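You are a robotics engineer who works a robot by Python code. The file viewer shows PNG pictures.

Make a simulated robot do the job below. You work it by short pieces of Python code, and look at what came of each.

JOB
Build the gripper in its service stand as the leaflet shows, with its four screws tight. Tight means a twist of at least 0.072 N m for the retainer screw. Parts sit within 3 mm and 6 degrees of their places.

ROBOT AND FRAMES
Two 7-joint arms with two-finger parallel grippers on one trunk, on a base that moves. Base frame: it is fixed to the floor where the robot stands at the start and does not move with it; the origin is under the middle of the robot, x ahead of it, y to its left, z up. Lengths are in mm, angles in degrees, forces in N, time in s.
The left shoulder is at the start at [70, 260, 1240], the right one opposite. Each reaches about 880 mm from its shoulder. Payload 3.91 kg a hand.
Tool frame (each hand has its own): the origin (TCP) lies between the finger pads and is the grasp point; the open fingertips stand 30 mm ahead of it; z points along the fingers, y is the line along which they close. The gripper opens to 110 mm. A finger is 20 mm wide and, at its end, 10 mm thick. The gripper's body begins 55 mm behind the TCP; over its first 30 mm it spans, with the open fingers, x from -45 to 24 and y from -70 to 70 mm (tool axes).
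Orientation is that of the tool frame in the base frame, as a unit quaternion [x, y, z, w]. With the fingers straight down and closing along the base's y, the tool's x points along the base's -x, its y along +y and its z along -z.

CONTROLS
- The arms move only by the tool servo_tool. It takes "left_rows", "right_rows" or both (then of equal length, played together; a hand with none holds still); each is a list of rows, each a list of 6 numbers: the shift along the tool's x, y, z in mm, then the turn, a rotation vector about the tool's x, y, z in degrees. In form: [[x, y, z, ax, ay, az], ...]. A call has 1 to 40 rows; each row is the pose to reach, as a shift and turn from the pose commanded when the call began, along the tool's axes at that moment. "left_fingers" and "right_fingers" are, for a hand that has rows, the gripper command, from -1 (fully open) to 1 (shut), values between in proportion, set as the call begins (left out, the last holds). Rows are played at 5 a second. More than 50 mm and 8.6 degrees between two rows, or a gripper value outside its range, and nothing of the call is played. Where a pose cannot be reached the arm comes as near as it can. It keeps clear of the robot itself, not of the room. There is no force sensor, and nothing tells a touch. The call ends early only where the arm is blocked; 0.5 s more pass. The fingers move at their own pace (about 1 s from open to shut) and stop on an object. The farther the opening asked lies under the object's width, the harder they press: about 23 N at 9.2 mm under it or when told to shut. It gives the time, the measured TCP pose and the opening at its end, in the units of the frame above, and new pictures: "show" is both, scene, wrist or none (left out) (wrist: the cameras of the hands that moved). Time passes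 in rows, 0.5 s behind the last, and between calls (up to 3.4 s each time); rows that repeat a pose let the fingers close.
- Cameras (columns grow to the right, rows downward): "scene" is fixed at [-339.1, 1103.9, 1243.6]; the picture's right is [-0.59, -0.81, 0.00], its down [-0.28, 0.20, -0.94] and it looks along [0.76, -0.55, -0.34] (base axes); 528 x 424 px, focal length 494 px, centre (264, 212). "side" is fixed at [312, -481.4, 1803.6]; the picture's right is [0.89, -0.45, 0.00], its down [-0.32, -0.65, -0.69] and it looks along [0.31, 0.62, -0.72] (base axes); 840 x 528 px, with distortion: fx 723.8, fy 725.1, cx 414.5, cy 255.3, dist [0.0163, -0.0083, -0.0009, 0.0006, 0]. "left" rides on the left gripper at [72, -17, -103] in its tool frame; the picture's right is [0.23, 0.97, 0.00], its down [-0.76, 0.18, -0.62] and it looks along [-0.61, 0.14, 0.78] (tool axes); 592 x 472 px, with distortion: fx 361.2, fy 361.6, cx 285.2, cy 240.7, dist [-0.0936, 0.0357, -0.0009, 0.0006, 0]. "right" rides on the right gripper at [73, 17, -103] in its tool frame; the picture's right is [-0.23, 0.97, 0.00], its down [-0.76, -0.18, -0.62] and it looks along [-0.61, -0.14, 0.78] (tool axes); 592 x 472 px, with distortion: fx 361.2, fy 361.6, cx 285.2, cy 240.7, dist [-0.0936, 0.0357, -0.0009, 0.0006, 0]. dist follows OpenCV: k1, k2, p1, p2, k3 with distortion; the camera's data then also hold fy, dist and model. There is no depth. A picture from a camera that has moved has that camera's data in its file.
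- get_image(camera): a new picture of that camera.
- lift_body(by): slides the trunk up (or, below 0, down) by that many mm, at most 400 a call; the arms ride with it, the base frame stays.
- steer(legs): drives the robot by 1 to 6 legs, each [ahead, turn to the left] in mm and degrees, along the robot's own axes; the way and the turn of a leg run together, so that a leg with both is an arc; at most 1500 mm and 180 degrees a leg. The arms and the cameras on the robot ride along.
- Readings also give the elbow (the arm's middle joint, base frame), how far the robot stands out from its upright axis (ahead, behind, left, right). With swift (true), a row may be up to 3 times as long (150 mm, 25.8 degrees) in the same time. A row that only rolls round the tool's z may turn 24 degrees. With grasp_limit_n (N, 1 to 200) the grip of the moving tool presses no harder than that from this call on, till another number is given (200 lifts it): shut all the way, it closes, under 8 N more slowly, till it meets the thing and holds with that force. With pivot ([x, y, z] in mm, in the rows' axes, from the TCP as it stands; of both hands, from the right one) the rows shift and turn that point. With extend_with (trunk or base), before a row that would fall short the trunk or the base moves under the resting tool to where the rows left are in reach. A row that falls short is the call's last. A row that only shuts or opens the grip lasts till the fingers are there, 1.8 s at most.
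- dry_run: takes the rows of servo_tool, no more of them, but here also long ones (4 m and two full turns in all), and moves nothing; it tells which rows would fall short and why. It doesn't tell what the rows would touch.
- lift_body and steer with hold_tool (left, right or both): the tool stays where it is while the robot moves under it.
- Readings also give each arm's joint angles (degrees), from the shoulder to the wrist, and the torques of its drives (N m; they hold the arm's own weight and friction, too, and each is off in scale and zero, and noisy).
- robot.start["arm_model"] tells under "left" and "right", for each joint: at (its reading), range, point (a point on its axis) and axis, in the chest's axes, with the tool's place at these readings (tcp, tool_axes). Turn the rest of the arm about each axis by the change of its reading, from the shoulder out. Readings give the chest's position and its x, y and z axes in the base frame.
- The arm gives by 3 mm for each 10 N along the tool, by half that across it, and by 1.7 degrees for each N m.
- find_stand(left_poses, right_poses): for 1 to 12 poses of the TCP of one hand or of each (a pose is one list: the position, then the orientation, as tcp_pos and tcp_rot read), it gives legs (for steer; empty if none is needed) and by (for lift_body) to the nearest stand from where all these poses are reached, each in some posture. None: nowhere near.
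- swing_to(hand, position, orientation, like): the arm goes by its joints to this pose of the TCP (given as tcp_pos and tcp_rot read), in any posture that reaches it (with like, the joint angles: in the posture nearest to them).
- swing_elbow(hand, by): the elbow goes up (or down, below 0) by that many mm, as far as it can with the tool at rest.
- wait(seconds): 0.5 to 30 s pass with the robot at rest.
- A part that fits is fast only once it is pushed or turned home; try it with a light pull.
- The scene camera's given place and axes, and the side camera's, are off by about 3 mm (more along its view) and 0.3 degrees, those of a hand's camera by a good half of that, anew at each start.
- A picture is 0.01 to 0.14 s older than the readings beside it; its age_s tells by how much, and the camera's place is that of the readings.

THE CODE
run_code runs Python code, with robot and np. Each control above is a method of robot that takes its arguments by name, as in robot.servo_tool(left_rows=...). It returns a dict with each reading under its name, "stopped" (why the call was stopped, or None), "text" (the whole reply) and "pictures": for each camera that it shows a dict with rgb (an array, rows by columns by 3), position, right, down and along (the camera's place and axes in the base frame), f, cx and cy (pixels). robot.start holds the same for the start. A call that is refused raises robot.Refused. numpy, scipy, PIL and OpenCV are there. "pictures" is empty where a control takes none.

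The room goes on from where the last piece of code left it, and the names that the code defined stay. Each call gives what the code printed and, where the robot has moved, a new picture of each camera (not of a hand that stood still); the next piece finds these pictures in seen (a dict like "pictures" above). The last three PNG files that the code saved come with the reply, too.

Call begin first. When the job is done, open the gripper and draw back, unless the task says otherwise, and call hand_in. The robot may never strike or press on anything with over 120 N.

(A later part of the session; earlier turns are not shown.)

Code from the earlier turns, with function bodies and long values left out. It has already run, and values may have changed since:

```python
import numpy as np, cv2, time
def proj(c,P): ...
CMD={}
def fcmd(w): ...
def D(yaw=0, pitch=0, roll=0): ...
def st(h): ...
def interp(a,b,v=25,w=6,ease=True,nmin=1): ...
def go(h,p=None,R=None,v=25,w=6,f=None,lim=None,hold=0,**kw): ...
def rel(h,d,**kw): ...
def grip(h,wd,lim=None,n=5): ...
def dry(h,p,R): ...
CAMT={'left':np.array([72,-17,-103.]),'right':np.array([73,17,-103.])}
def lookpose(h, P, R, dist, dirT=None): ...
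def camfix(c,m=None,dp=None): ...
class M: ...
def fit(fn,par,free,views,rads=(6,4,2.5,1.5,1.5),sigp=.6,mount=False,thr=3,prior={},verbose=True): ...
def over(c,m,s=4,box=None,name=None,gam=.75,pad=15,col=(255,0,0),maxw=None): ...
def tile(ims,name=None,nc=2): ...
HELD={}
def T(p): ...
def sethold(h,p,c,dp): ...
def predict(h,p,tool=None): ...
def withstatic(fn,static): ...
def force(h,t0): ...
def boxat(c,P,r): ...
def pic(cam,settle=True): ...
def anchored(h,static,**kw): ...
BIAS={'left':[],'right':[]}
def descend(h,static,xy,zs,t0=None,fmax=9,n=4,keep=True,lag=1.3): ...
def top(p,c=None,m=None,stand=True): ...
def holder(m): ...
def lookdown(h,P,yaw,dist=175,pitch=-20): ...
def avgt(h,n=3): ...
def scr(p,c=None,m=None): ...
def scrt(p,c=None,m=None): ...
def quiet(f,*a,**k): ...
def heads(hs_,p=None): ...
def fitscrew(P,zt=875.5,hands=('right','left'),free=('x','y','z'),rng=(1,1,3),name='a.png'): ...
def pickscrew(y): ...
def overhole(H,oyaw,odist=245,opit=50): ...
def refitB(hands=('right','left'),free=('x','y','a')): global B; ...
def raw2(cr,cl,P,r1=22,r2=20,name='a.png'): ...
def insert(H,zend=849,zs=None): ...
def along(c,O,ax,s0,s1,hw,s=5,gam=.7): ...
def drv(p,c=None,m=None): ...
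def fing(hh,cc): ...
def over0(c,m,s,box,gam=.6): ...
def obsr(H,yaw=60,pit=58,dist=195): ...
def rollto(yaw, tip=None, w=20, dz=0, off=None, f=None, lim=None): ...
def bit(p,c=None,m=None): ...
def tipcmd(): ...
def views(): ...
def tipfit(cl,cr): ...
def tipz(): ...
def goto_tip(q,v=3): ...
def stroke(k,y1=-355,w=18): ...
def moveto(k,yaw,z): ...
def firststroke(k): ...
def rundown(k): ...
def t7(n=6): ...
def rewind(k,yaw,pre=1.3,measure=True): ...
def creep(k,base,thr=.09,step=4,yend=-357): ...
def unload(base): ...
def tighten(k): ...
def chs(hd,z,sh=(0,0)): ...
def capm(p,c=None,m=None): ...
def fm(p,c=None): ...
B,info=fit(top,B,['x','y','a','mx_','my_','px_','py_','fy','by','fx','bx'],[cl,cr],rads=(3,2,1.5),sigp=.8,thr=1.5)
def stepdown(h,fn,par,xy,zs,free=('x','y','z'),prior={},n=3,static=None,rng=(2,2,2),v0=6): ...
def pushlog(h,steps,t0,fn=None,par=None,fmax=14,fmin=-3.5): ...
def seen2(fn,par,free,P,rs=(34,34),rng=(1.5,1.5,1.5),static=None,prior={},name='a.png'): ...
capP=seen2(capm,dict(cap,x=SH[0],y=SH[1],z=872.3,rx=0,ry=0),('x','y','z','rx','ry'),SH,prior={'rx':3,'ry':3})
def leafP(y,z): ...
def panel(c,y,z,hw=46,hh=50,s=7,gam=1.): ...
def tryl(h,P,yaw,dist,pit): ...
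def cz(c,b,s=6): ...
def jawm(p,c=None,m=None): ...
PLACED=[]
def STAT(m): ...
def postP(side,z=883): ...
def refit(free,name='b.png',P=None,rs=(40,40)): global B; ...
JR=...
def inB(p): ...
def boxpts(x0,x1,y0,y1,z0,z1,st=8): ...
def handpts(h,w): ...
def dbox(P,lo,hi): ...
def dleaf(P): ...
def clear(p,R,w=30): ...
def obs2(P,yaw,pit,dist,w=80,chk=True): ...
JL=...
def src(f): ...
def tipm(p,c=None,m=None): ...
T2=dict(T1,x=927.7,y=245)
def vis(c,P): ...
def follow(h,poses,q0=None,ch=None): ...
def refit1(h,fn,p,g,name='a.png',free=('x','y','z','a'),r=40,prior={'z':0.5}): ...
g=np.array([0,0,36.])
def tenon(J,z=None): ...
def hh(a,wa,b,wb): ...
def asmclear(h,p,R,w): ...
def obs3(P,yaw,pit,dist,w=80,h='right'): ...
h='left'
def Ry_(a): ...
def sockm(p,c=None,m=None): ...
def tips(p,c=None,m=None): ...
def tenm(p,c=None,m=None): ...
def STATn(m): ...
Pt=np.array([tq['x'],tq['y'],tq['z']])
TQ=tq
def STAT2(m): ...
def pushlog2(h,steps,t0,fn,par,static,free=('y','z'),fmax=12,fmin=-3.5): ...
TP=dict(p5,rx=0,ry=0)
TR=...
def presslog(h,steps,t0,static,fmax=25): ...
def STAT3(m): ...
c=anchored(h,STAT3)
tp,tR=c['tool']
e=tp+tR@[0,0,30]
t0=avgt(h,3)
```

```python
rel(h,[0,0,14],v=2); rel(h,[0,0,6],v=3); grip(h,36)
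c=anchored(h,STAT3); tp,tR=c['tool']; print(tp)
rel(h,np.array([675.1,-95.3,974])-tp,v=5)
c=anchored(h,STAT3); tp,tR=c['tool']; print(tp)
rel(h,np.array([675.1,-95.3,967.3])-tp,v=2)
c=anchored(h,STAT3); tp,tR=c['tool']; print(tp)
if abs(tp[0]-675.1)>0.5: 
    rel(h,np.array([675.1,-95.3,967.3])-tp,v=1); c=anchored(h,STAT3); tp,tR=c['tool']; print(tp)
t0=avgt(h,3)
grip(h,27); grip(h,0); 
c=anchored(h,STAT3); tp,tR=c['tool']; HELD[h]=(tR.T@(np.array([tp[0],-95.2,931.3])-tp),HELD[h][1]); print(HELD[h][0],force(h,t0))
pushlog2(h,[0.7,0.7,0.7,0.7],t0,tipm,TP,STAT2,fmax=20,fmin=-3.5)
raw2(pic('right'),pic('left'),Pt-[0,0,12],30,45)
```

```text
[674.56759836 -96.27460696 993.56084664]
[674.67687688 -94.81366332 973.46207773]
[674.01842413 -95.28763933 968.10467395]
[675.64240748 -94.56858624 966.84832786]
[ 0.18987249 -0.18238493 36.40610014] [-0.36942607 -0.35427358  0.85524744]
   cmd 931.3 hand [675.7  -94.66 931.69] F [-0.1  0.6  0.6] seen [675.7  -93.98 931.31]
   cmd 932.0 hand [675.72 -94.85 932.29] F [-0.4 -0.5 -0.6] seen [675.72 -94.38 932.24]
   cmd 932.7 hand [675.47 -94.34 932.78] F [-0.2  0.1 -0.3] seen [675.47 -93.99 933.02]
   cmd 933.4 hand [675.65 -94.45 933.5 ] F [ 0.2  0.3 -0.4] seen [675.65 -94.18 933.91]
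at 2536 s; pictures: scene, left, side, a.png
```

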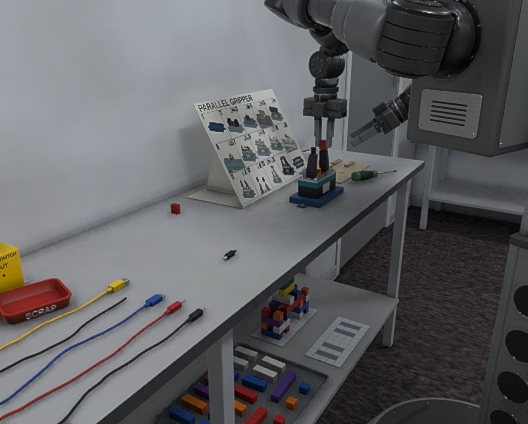

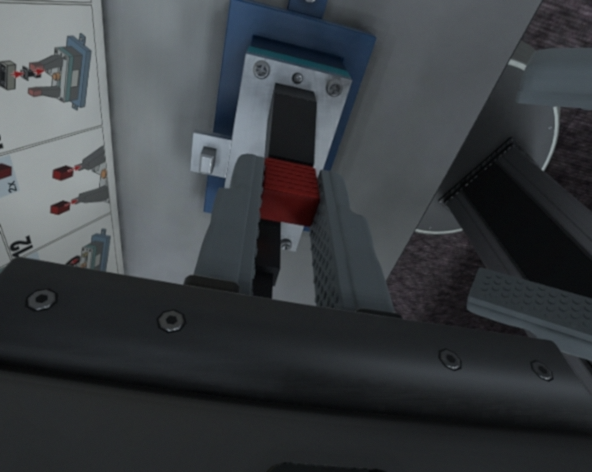

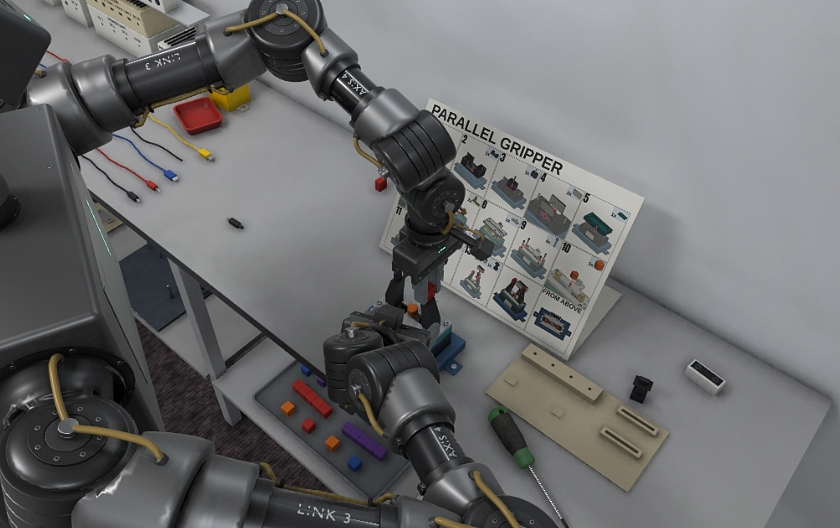

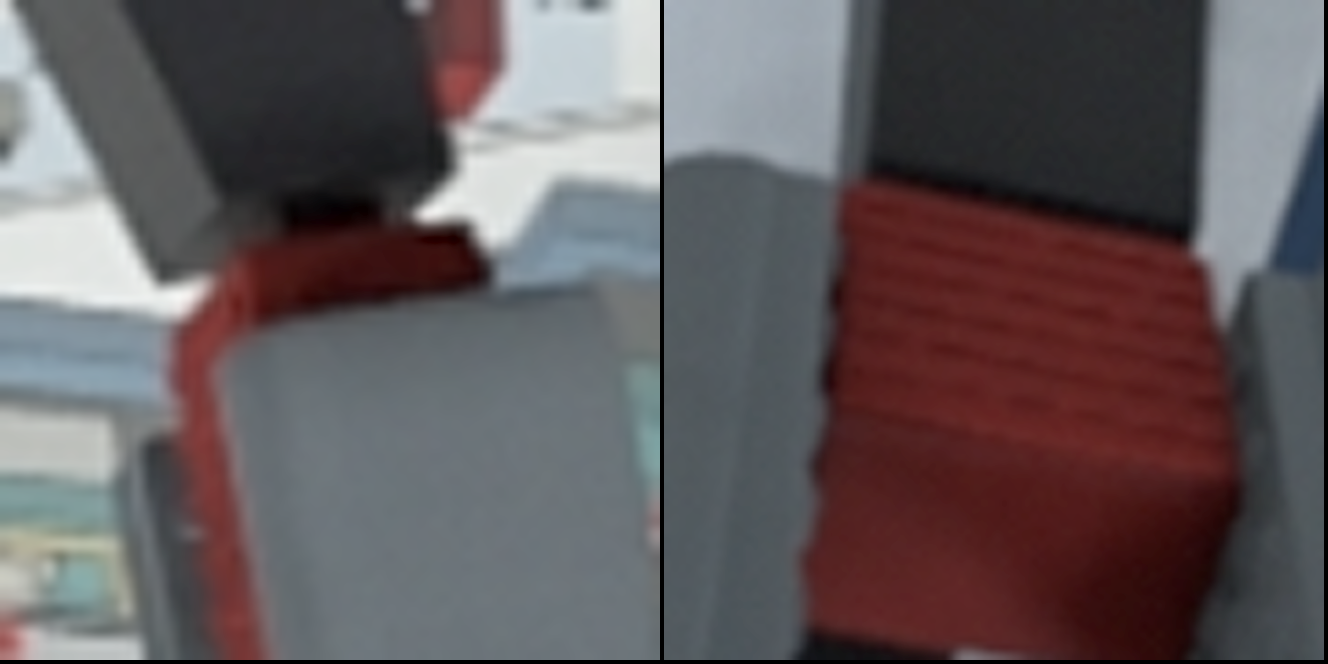

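```python
pushlog2(h,[np.array([-0.5,-0.6,-1.2]),-1.2,-1.5,-2],t0,tipm,TP,STAT2,fmax=6)
pushlog2(h,[1.5],t0,tipm,TP,STAT2,fmax=6)
grip(h,27); grip(h,36)
rel(h,[0,0,30],v=8)
TR=seen2(tipm,dict(TP,x=Pt[0],y=Pt[1],z=931.3,a=0.4),('x','y','z','a','rx','ry'),Pt-[0,0,5],rs=(42,36),static=STAT2,prior={'a':2,'rx':1,'ry':1}); st(h)
rel(h,[0,0,25],v=15)
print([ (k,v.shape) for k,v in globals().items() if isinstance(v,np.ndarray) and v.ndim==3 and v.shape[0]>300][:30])
import os; print([f for f in os.listdir('.') if f.endswith('png')])
```

```text
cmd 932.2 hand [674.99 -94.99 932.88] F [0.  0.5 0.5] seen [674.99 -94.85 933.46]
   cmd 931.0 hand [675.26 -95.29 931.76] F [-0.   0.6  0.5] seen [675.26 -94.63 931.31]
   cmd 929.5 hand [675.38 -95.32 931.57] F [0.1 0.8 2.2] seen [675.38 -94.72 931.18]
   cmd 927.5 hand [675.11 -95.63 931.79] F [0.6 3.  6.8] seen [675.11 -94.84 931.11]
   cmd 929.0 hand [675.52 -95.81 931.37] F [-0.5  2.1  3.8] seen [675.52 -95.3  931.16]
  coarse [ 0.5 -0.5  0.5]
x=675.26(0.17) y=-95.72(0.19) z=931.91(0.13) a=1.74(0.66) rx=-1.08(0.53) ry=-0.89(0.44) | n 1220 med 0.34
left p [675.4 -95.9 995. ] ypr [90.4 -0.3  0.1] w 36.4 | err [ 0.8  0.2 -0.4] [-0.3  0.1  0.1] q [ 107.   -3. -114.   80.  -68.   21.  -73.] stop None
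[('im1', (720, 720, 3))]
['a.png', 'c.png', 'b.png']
at 2551 s; pictures: scene, left, side, a.png
```

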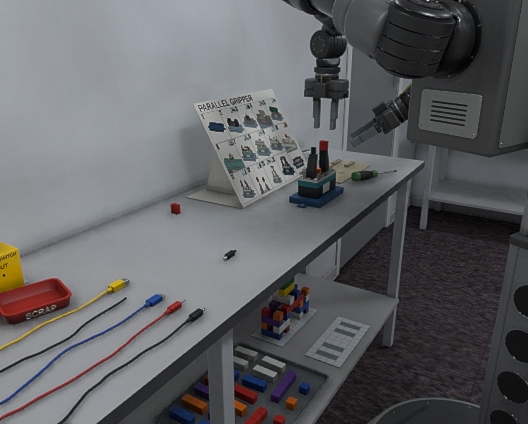

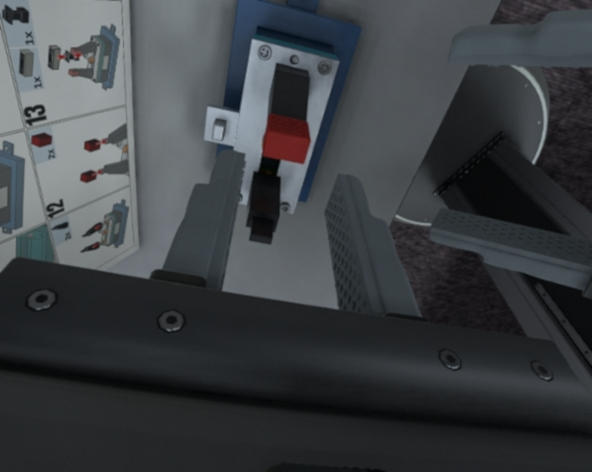

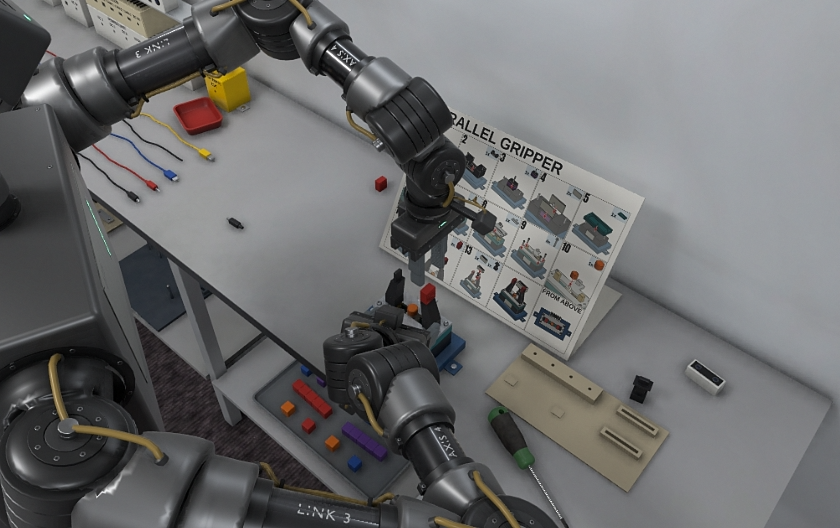

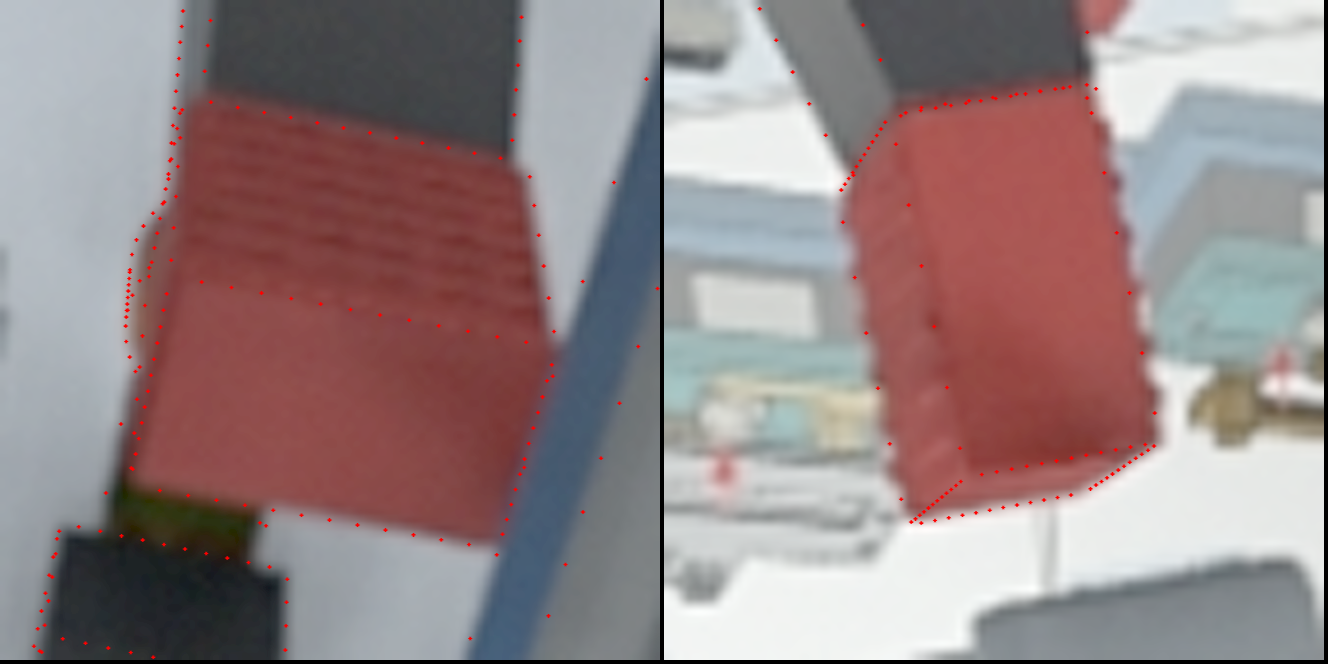

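```python
PLACED.append((tipm,TR))
R=D(55,0); Pl=np.array([826,-20,846.])
for dist in (230,):
    p_=lookpose(h,Pl,R,dist,dirT=[-0.2,0.05,0.95]); print(p_,(p_+R@CAMT[h]).round(0))
    print('asm',min(asmclear(h,*a_,70) for a_ in interp(CMD[h],(p_,R),10,5)),'leaf',dleaf(p_+handpts(h,70)@R.T),hh((p_,R),70,CMD['right'],80)); follow(h,[(p_,R)])
```

```text
[836.28040831   3.23108667 968.11000123] [ 809.  -66. 1071.]
asm 13.424999951965548 leaf 0.0 193.43914717958398
   [836.   3. 968.] [ 106.    4. -136.   62.  -55.   34. -129.] err 0.00
at 2551 s; pictures: none, as the robot has not moved
```

```python
def leafview(c,y0,y1,z0,z1,s=5,name='a.png'):
    ys=np.arange(y0,y1,-1/s); k=1/np.hypot(1,.555); zs=np.arange(z1,z0,-k/s)
    Y,Z=np.meshgrid(ys,zs); X=802+(128-Y)*10/418+0.555*(Z-801)
    uv=proj(camfix(c),np.c_[X.ravel(),Y.ravel(),Z.ravel()]).reshape(*Y.shape,2).astype(np.float32)
    im=cv2.remap(c['rgb'],uv[...,0],uv[...,1],cv2.INTER_CUBIC); im=(255*np.clip(im/np.percentile(im,95),0,1)**.8).astype(np.uint8)
    if name:
        from PIL import Image; Image.fromarray(im).save(name)
    return im
R=D(55,10); p_=np.array([765,10,985.])
print('asm',min(asmclear(h,*a_,80) for a_ in interp((np.array([740,-60,1020.]),D(80)),(p_,R),10,5)),'leaf',dleaf(p_+handpts(h,80)@R.T),hh((p_,R),80,CMD['right'],80),(p_+R@CAMT[h]).round(0)); follow(h,[(p_,R)])
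go(h,np.array([740,-60,1020.]),D(80),v=15); go(h,p_,R,v=15,f=fcmd(80)); st(h)
c=pic(h); leafview(c,60,-130,800,895,6);
```

```text
asm 19.23550589545293 leaf 62.16067751997126 134.82965752861756 [ 728.  -72. 1074.]
   [765.  10. 985.] [ 111.    3. -130.   82.  -64.   22. -116.] err 0.00
left p [764.7  10.7 984.1] ypr [55.   9.6  0.2] w 79.8 | err [-0.3  0.7 -0.9] [-0.2  0.4 -0. ] q [ 111.    3. -129.   82.  -64.   22. -116.] stop None
at 2556 s; pictures: scene, left, side, a.png
```

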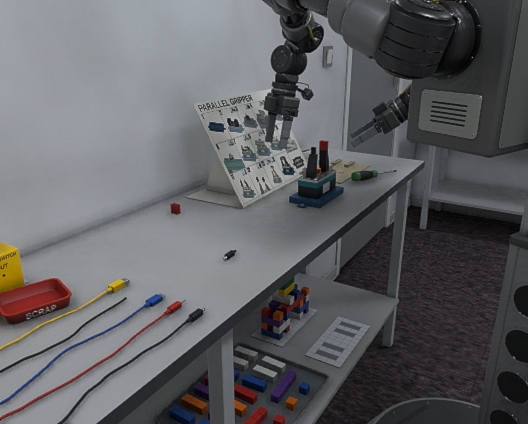

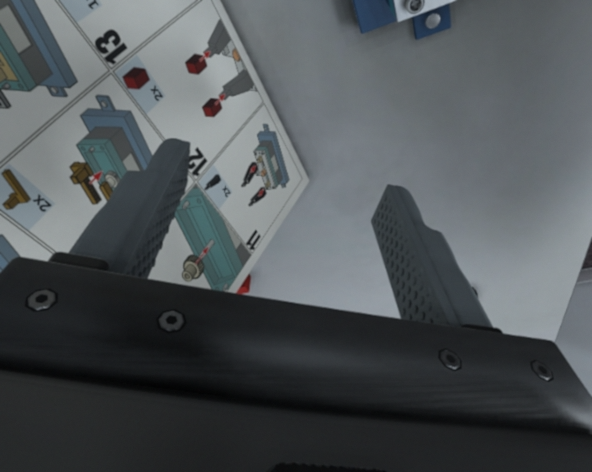

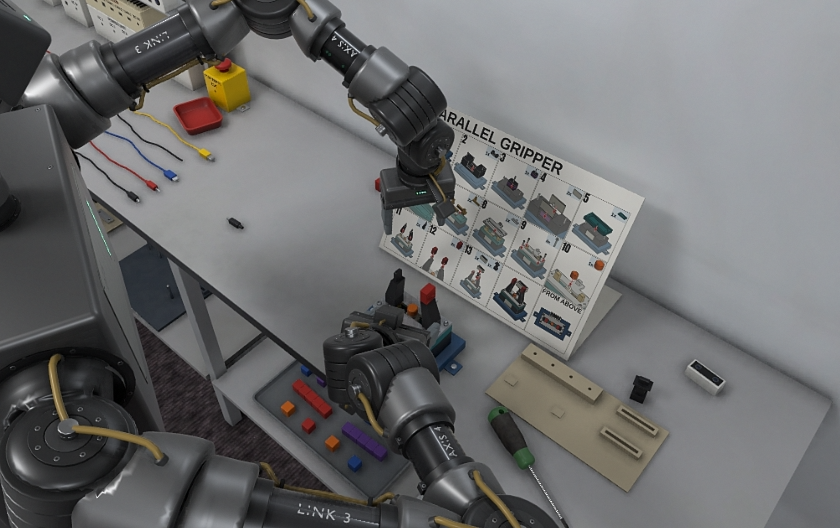

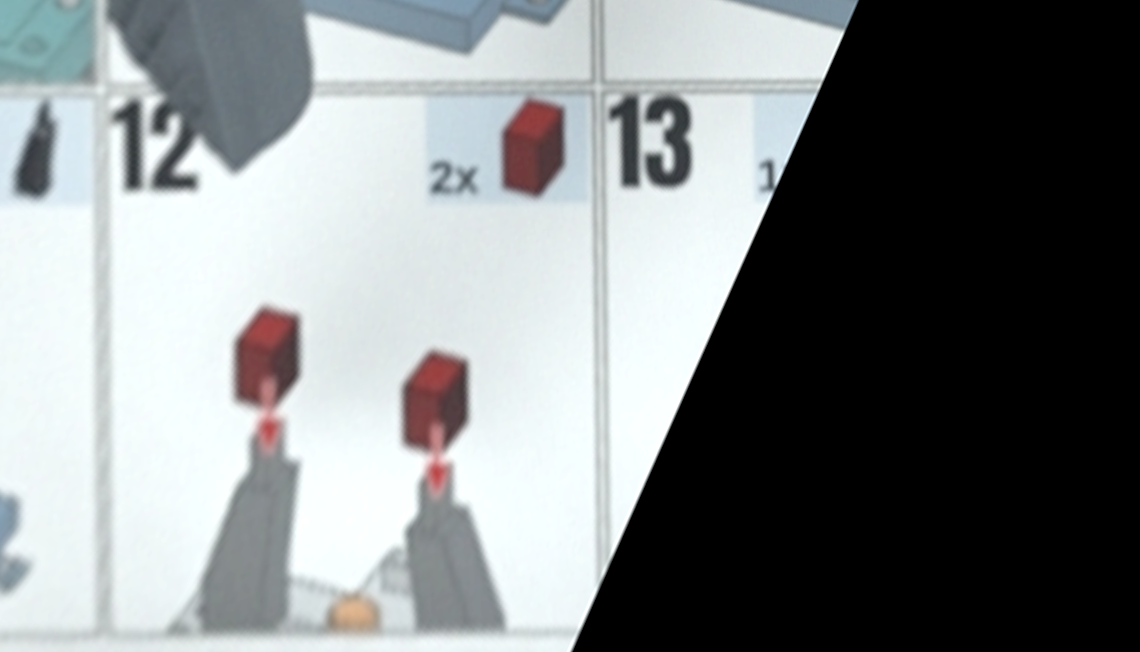

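```python
ims=[]
for p_,R in ((np.array([775,-85,990.]),D(45,8)),(np.array([775,-190,990.]),D(45,8))):
    print('asm',min(asmclear(h,*a_,80) for a_ in interp(CMD[h],(p_,R),10,5)),'leaf',dleaf(p_+handpts(h,80)@R.T),hh((p_,R),80,CMD['right'],80),dry(h,p_,R)); follow(h,[(p_,R)])
p_,R=np.array([775,-85,990.]),D(45,8)
go(h,p_,R,v=15); st(h); c=pic(h); LV=[c]; leafview(c,-30,-215,800,895,7);
```

```text
asm 37.51138497315378 leaf 63.10277093690851 114.34152410822753 every row is in reach
   [775. -85. 990.] [ 108.  -12. -136.   58.  -61.   35. -131.] err 0.00
asm 33.39474243990158 leaf 66.38163374352892 101.70990706185813 left hand would fall short: row 1 (row 1: joint 2, 3 at its end (1 is at the shoulder); short by 55.0 mm and 3.0 degrees; no clear posture reaches the last pose from here; it does with the base 100.0 mm ahead and 0.0 to the left; it does with the tool turned by [-6.0, -14.0, -2.0] degrees about the base axes; with extend_with the robot looks for a place from which the rows are in reach)
   [ 775. -190.  990.] [ 105.  -22. -144.   43.  -49.   44. -124.] err 29.33
left p [774.  -84.2 988.9] ypr [45.   7.9  0.1] w 79.8 | err [-1.   0.8 -1.1] [0.  0.1 0.1] q [ 107.  -11. -132.   58.  -65.   32. -133.] stop None
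at 2558 s; pictures: scene, left, side, a.png
```

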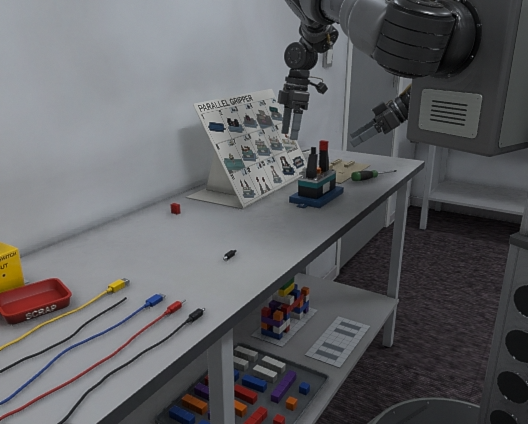

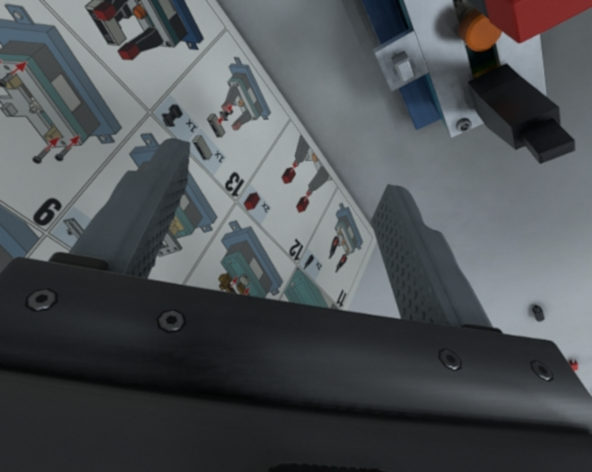

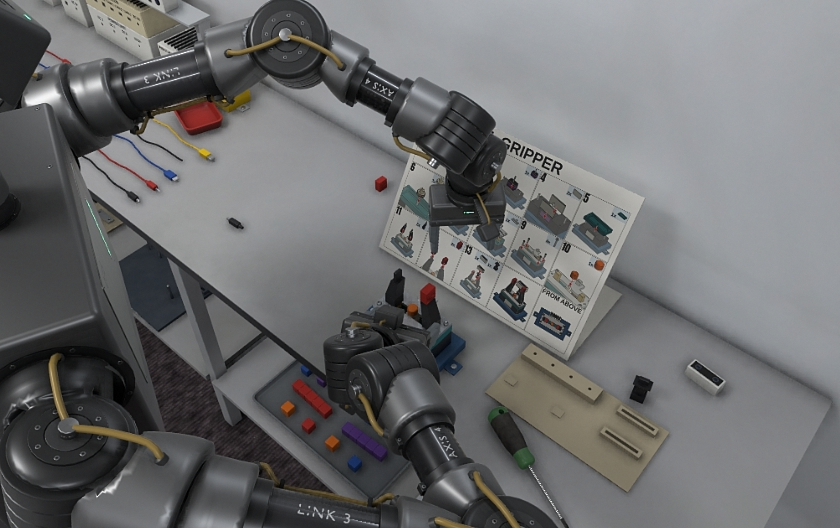

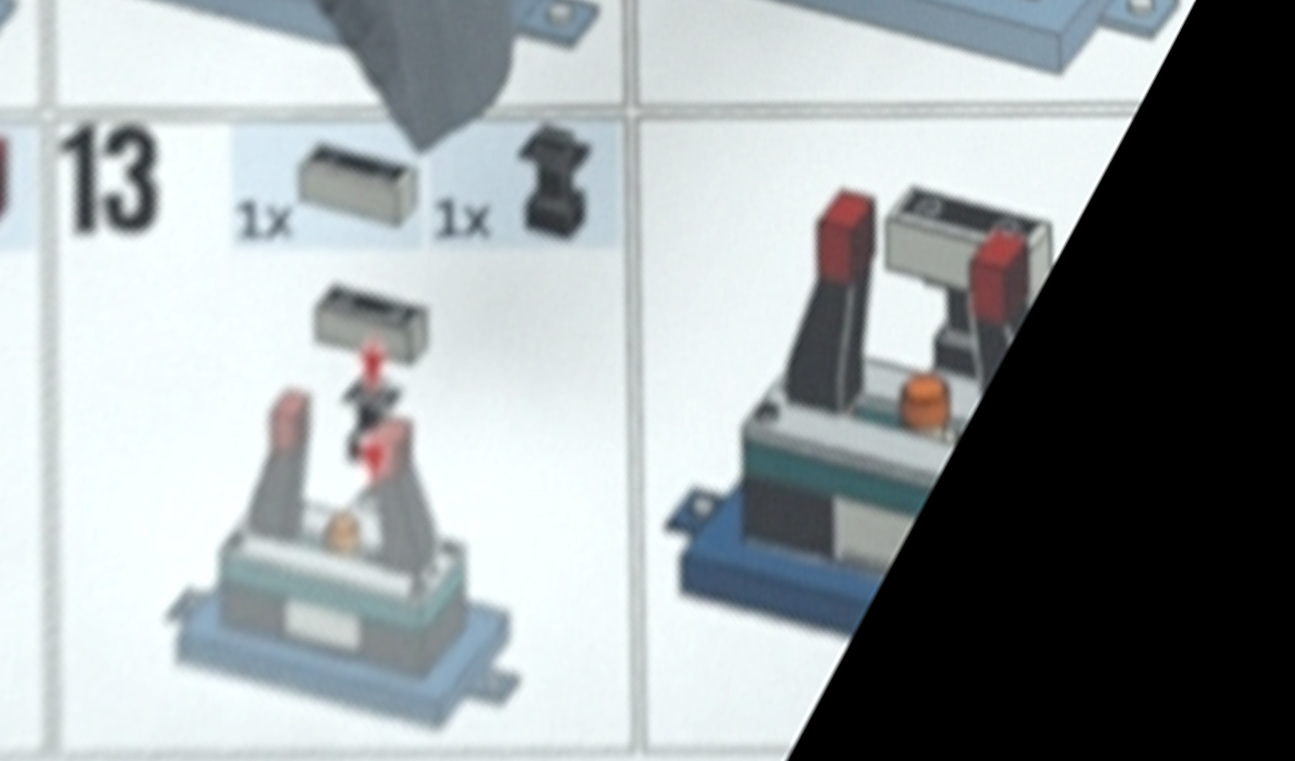

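```python
R=D(T2['a']+90)
way=[(np.array([750,60,1000.]),D(75)),(np.array([790,290,960.]),R),(np.array([T2['x']-10,T2['y']+40,890.]),R),(np.array([T2['x'],T2['y']+4,875.]),R)]
a=CMD[h]
for b in way:
    print('leaf %.0f asm %.0f'%(min(dleaf(p_+handpts(h,80 if a is CMD[h] else 40)@R_.T) for p_,R_ in interp(a,b,10,5)),min(asmclear(h,*a_,80) for a_ in interp(a,b,10,5))),clear(*b,40)); a=b
follow(h,way)
for p_,R_ in way[:3]: go(h,p_,R_,f=fcmd(40))
st(h)
c=pic(h); q,info=fit(tipm,T2,['x','y','z','a'],[c],rads=(6,4,3,2),thr=1.5,sigp=.05,prior={'z':.5}); over(info['cams'][0],tipm(q),s=6,name='a.png');
```

```text
leaf 63 asm 30 wall 194 leaf 94 tip2 259 tip1 365 table 170
leaf 72 asm 79 wall 163 leaf 112 tip2 140 tip1 142 table 130
leaf 55 asm 244 wall 34 leaf 55 tip2 40 tip1 100 table 60
leaf 20 asm 255 wall 24 leaf 20 tip2 22 tip1 131 table 45
   [ 750.   60. 1000.] [ 110.   19. -119.   95.  -66.   17.  -98.] err 0.00
   [790. 290. 960.] [ 113.   50. -129.  103.  -66.    9. -109.] err 0.00
   [918. 285. 890.] [  98.   34. -135.   60.  -56.   25. -128.] err 0.00
   [928. 249. 875.] [  94.   28. -135.   53.  -55.   28. -127.] err 0.00
left p [917.7 285.1 890.5] ypr [87.3 -0.1  0.2] w 39.8 | err [-0.7  0.5  0.5] [-0.1  0.2 -0.1] q [  96.   36. -128.   59.  -62.   21. -132.] stop None
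x=927.73(0.11) y=244.09(0.13) z=799.30(0.47) a=-3.03(0.87) | n 73 med 0.58
at 2565 s; pictures: scene, left, side, a.png
```

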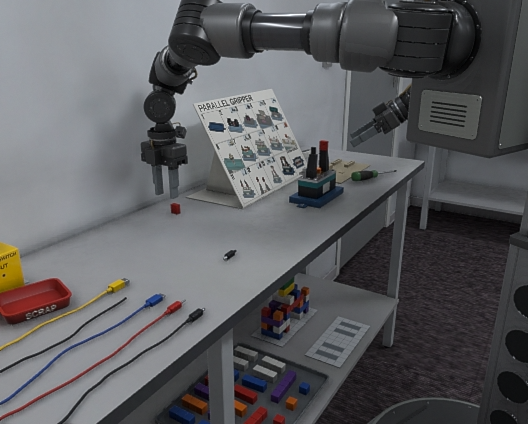

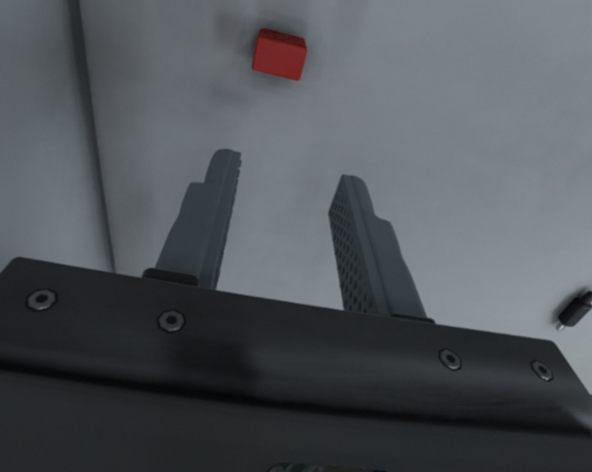

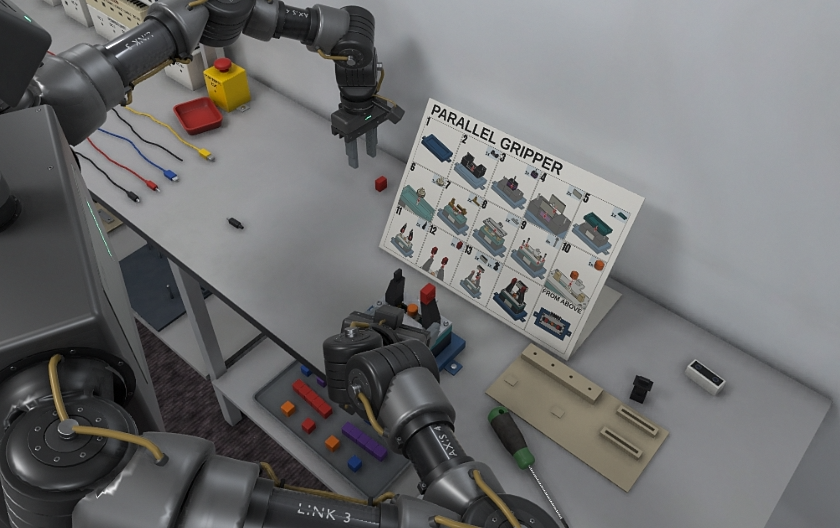

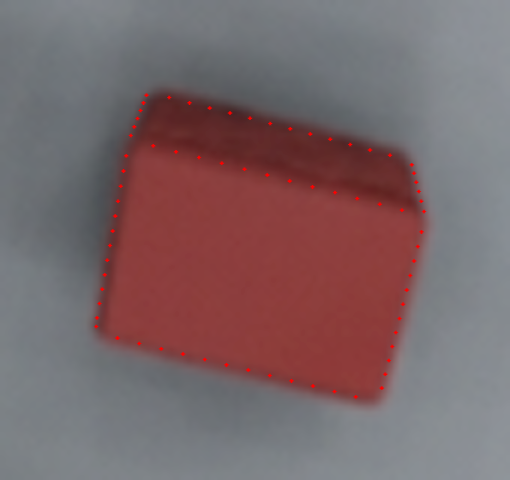

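```python
T2=q; R=D(T2['a']+90)
go(h,np.array([T2['x'],T2['y']+20,868.]),R,v=8)
go(h,np.array([T2['x'],T2['y']+3,858.]),R,v=5); st(h)
p2,d,c=refit1(h,tipm,T2,g)
```

```text
left p [926.2 247.1 857.2] ypr [87.  -0.1  0.2] w 39.8 | err [-1.6  0.  -0.8] [-0.1  0.2  0. ] q [  90.   28. -128.   50.  -59.   24. -132.] stop None
x=927.61(0.10) y=244.20(0.23) z=799.66(0.42) a=-2.17(0.73) | n 90 med 0.30
to go [  0.85  -2.56 -20.99]
at 2569 s; pictures: scene, left, side, a.png
```

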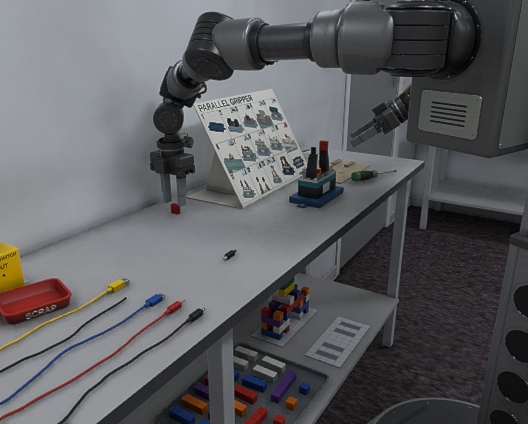

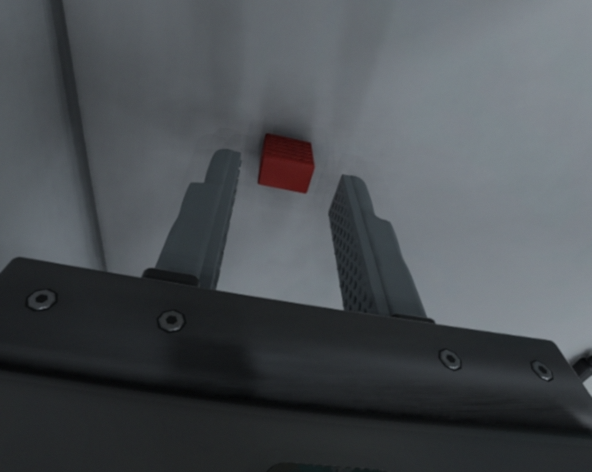

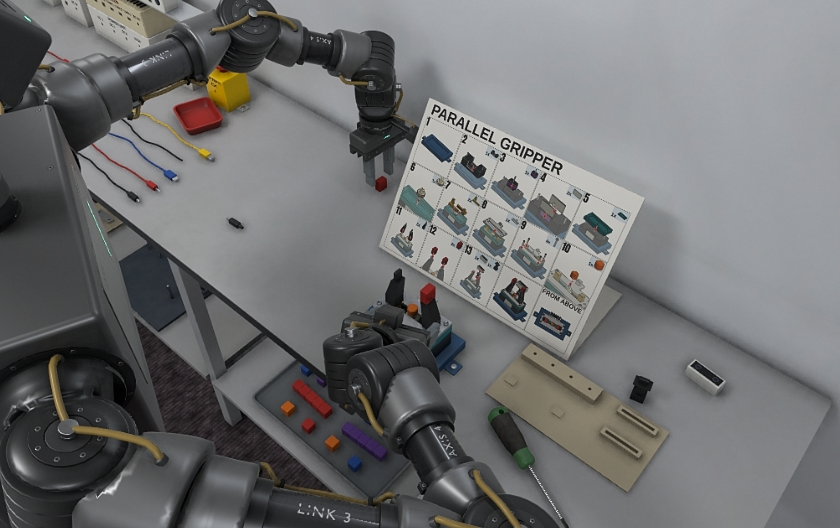

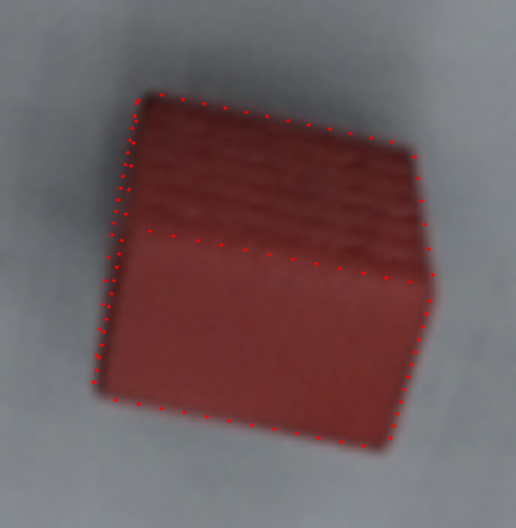

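```python
rel(h,d*[1,1,0]+[0,0,d[2]+8],v=6)
p3,d,c=refit1(h,tipm,p2,g); rel(h,d+[0,0,1],v=3)
p3,d,c=refit1(h,tipm,p3,g)
if abs(d[0])>0.8 or abs(d[1])>1 or abs(d[2])>1.5: rel(h,d*0.8,v=2); p3,d,c=refit1(h,tipm,p3,g)
grip(h,27); p3,d,c=refit1(h,tipm,p3,g); sethold(h,p3,c,np.zeros(3))
grip(h,0); st(h)
HELD[h]=(HELD[h][0]*[1,0,1]+[0,0.1,0],np.array([[0,-1.,0],[-1,0,0],[0,0,-1]]))
rel(h,[0,0,12],v=5); rel(h,[-10,40,25],v=10); st(h)
c=pic(h); pq=predict(h,TP,c['tool']); q,info=fit(tipm,pq,['y','z'],[c],rads=(3,2,2),thr=1.5,sigp=.05,prior={'z':.5}); print(T(q)[0]-T(pq)[0]); over(info['cams'][0],tipm(q),s=6,name='a.png');
```

```text
x=928.11(0.10) y=245.40(0.24) z=800.07(0.42) a=-2.60(0.71) | n 89 med 0.48
to go [ 0.03 -0.7  -8.37]
x=928.10(0.09) y=244.69(0.24) z=800.47(0.39) a=-2.49(0.69) | n 90 med 0.33
to go [-0.53  0.26 -0.65]
x=928.09(0.10) y=244.56(0.24) z=800.66(0.38) a=-2.26(0.66) | n 90 med 0.34
to go [-0.74  0.12 -0.16]
held [-0.18  0.61 36.17]
left p [928.3 245.  836.3] ypr [87.  -0.1  0.2] w 21.3 | err [-0.3  1.2 -1.3] [-0.1  0.2  0. ] q [  88.   26. -129.   46.  -58.   26. -133.] stop None
left p [918.5 283.7 875.4] ypr [87.  -0.1  0.2] w 21.3 | err [-0.1 -0.1  0.8] [-0.1  0.2  0. ] q [  94.   35. -128.   57.  -60.   21. -133.] stop None
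y=283.37(0.27) z=837.42(0.43) | n 34 med 0.11
[ 0.          0.15334347 -0.08042891]
at 2579 s; pictures: scene, left, side, a.png
```

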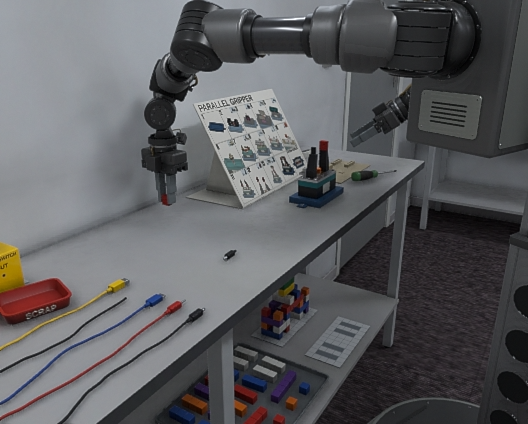

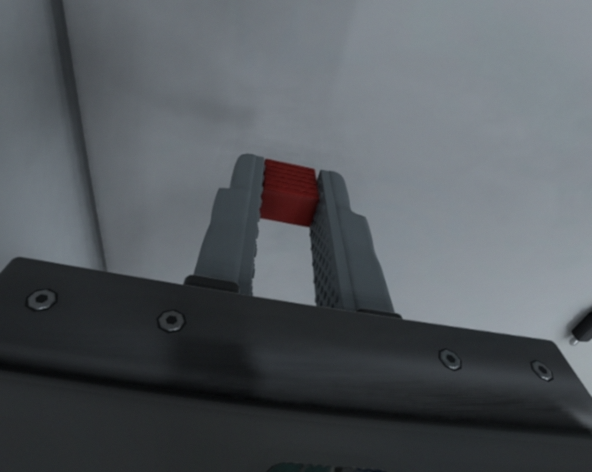

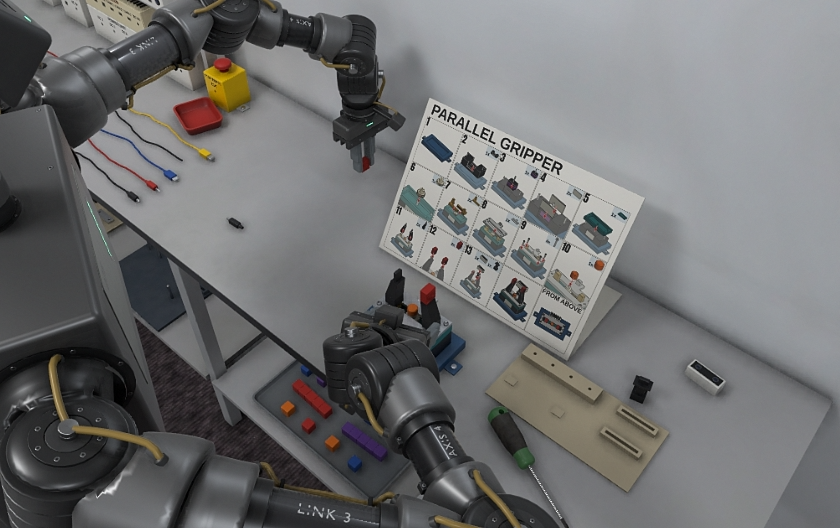

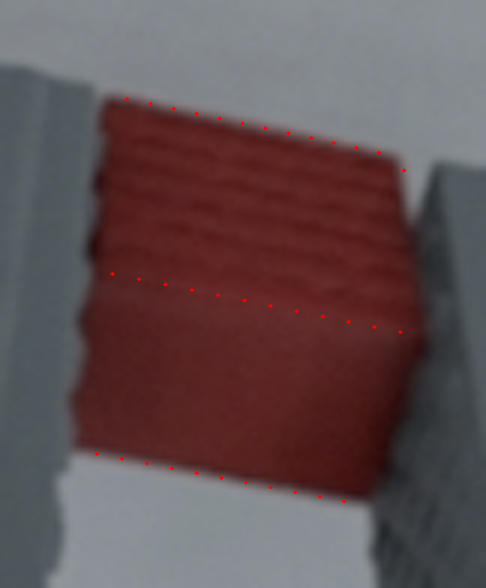

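```python
obs3([675,-34,918],22,55,235)
R=D(90.2)
go(h,np.array([780,290,960.]),R); go(h,np.array([700,80,1020.]),R); go(h,np.array([675,-10,1022.]),R,v=15); st(h)
V=[anchored('left',STAT),anchored('right',STAT)]
go(h,np.array([675,-25,1003.]),R,v=8); V.append(anchored('left',STAT))
BIAS[h]=[V[-1]['tool'][0]-CMD[h][0]]
Pt=tenon(JL)
def STATn(m):
    top(dict(B,nohub=1),None,m); capm(capP,None,m)
    for fn,p in PLACED: fn(dict(p,notenon=1) if (p is JL or p is JR) else p,None,m)
tp=dict(x=Pt[0],y=Pt[1],z=Pt[2],a=0.2,na=6.82,nb=2.82)
F_=withstatic(tenm,STATn)
tq,info=fit(F_,tp,['x','y','z','a'],V,rads=(2.5,2,1.5),thr=1.5,sigp=.3,prior={'a':2})
print(Pt)
tile([over(c,F_(tq),s=9,box=boxat(c,Pt-[0,0,8],24),gam=.55) for c in info['cams']],'a.png',nc=3)
```

```text
path clear 36
right p [581.5 -63.1 979.9] ypr [22.2 54.7 -0.2] w 79.7 | err [1.1 2.  0.9] [-0.2  0.2  0. ] q [ 80.  24. -99. 134. -43. -60. 125.] stop None
left p [ 676.3   -9.9 1023.4] ypr [90.  -0.2  0.1] w 21.3 | err [1.3 0.1 1.4] [-0.2  0.1 -0.2] q [ 111.   10. -113.   99.  -68.   18.  -68.] stop None
x=675.52(0.08) y=-32.25(0.11) z=950.66(0.16) a=-0.06(0.83) | n 1300 med 0.29
[675.57114324 -32.41370392 950.53529156]
at 2591 s; pictures: scene, right, left, side, a.png
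```

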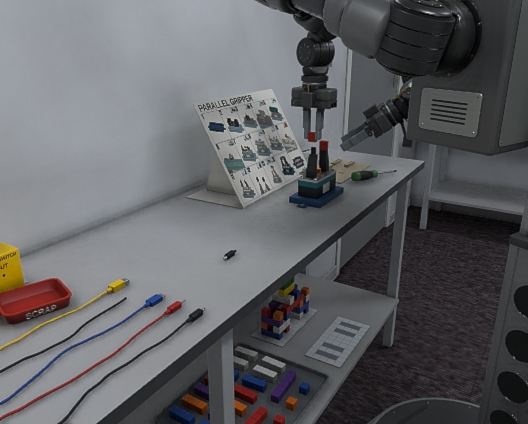

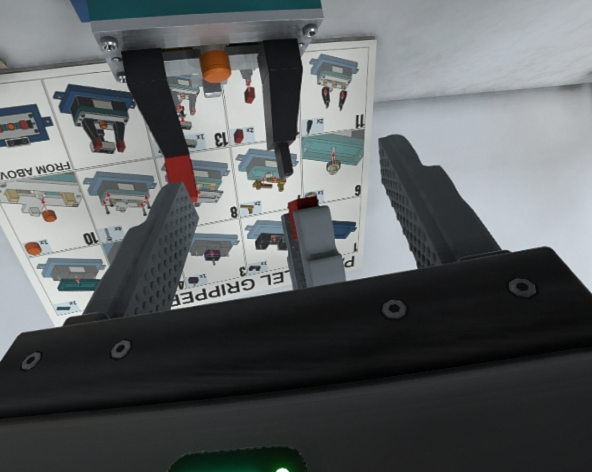

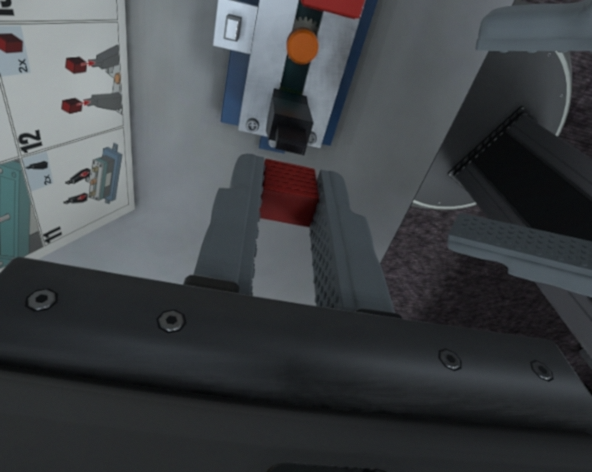

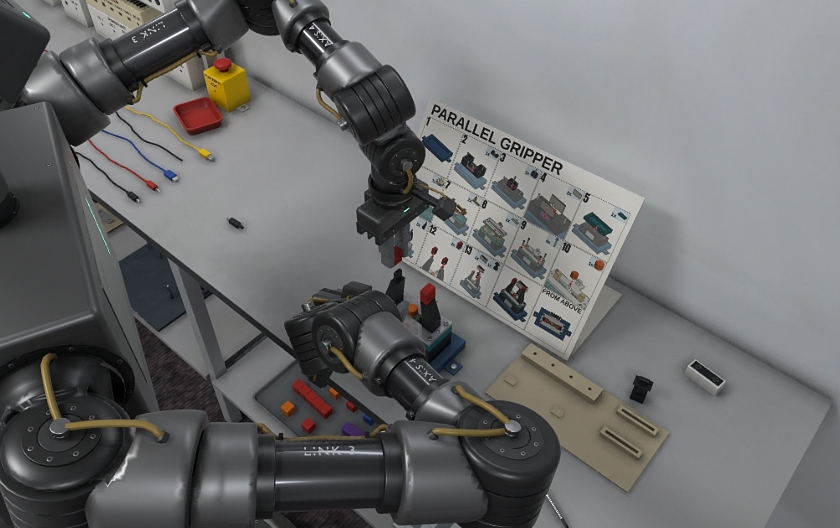

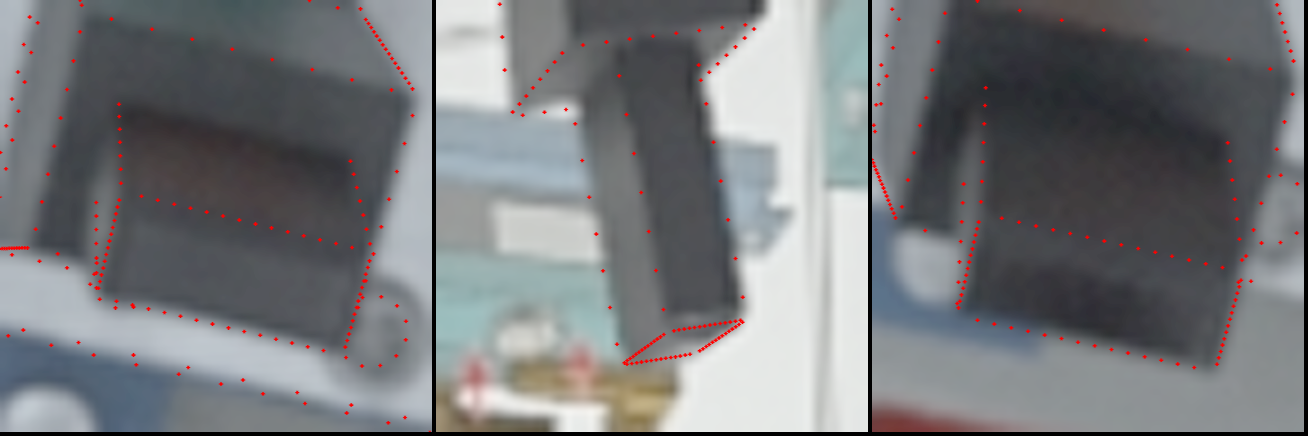

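```python
Pt=np.array([tq['x'],tq['y'],tq['z']]); TQR=TQ; TQ=tq
Pa=Pt+[0.1,0.2,0]
p,info=stepdown(h,tipm,TP,Pa,[959,955,953,952.3],free=('y','z'),rng=None,v0=4,n=3,static=STAT2)
F_=withstatic(tipm,STAT2)
tile([over(c,F_(p),s=s_,box=boxat(c,Pt+[0,0,4],r_),gam=.55) for c,s_,r_ in zip(info['cams'],(8,12),(42,28))],'b.png')
t0=avgt(h,3)
ok,q,c=descend(h,STAT2,Pa,[951,949.5,948,946],t0,fmax=7,n=3,lag=1.8)
print(ok); raw2(pic('right'),pic('left'),Pt,30,45)
```

```text
err [-1.11  0.92 -1.02] a 0.04 tilt -0.11 0.10 held [-0.55  0.09 36.59] bias [0.17 0.1  0.24]
   err [-0.49  0.92 -0.19] a 0.17 tilt -0.20 0.13 held [-0.55  0.09 36.61] bias [0.28 0.84 0.37]
   err [-0.35  0.94 -0.33] a 0.08 tilt -0.28 0.12 held [-0.64  0.08 36.8 ] bias [0.26 1.16 0.36]
   err [ 0.92 -0.78  0.4 ] a 0.06 tilt -0.11 0.11 held [-0.67  0.07 36.78] bias [ 1.22 -0.1   0.84]
  z 951.0 err [-0.24 -0.61 -0.12] F [0.2 0.4 1.6]
  z 949.5 err [ 0.1  -0.53  0.59] F [0.1 1.1 3.3]
  z 948.0 err [-0.36  0.23 -0.62] F [-0.3  0.1  0.7]
  z 946.0 err [-0.41 -0.1  -0.43] F [-0.4  0.1  0.9]
True
at 2605 s; pictures: scene, left, side, b.png, a.png
```

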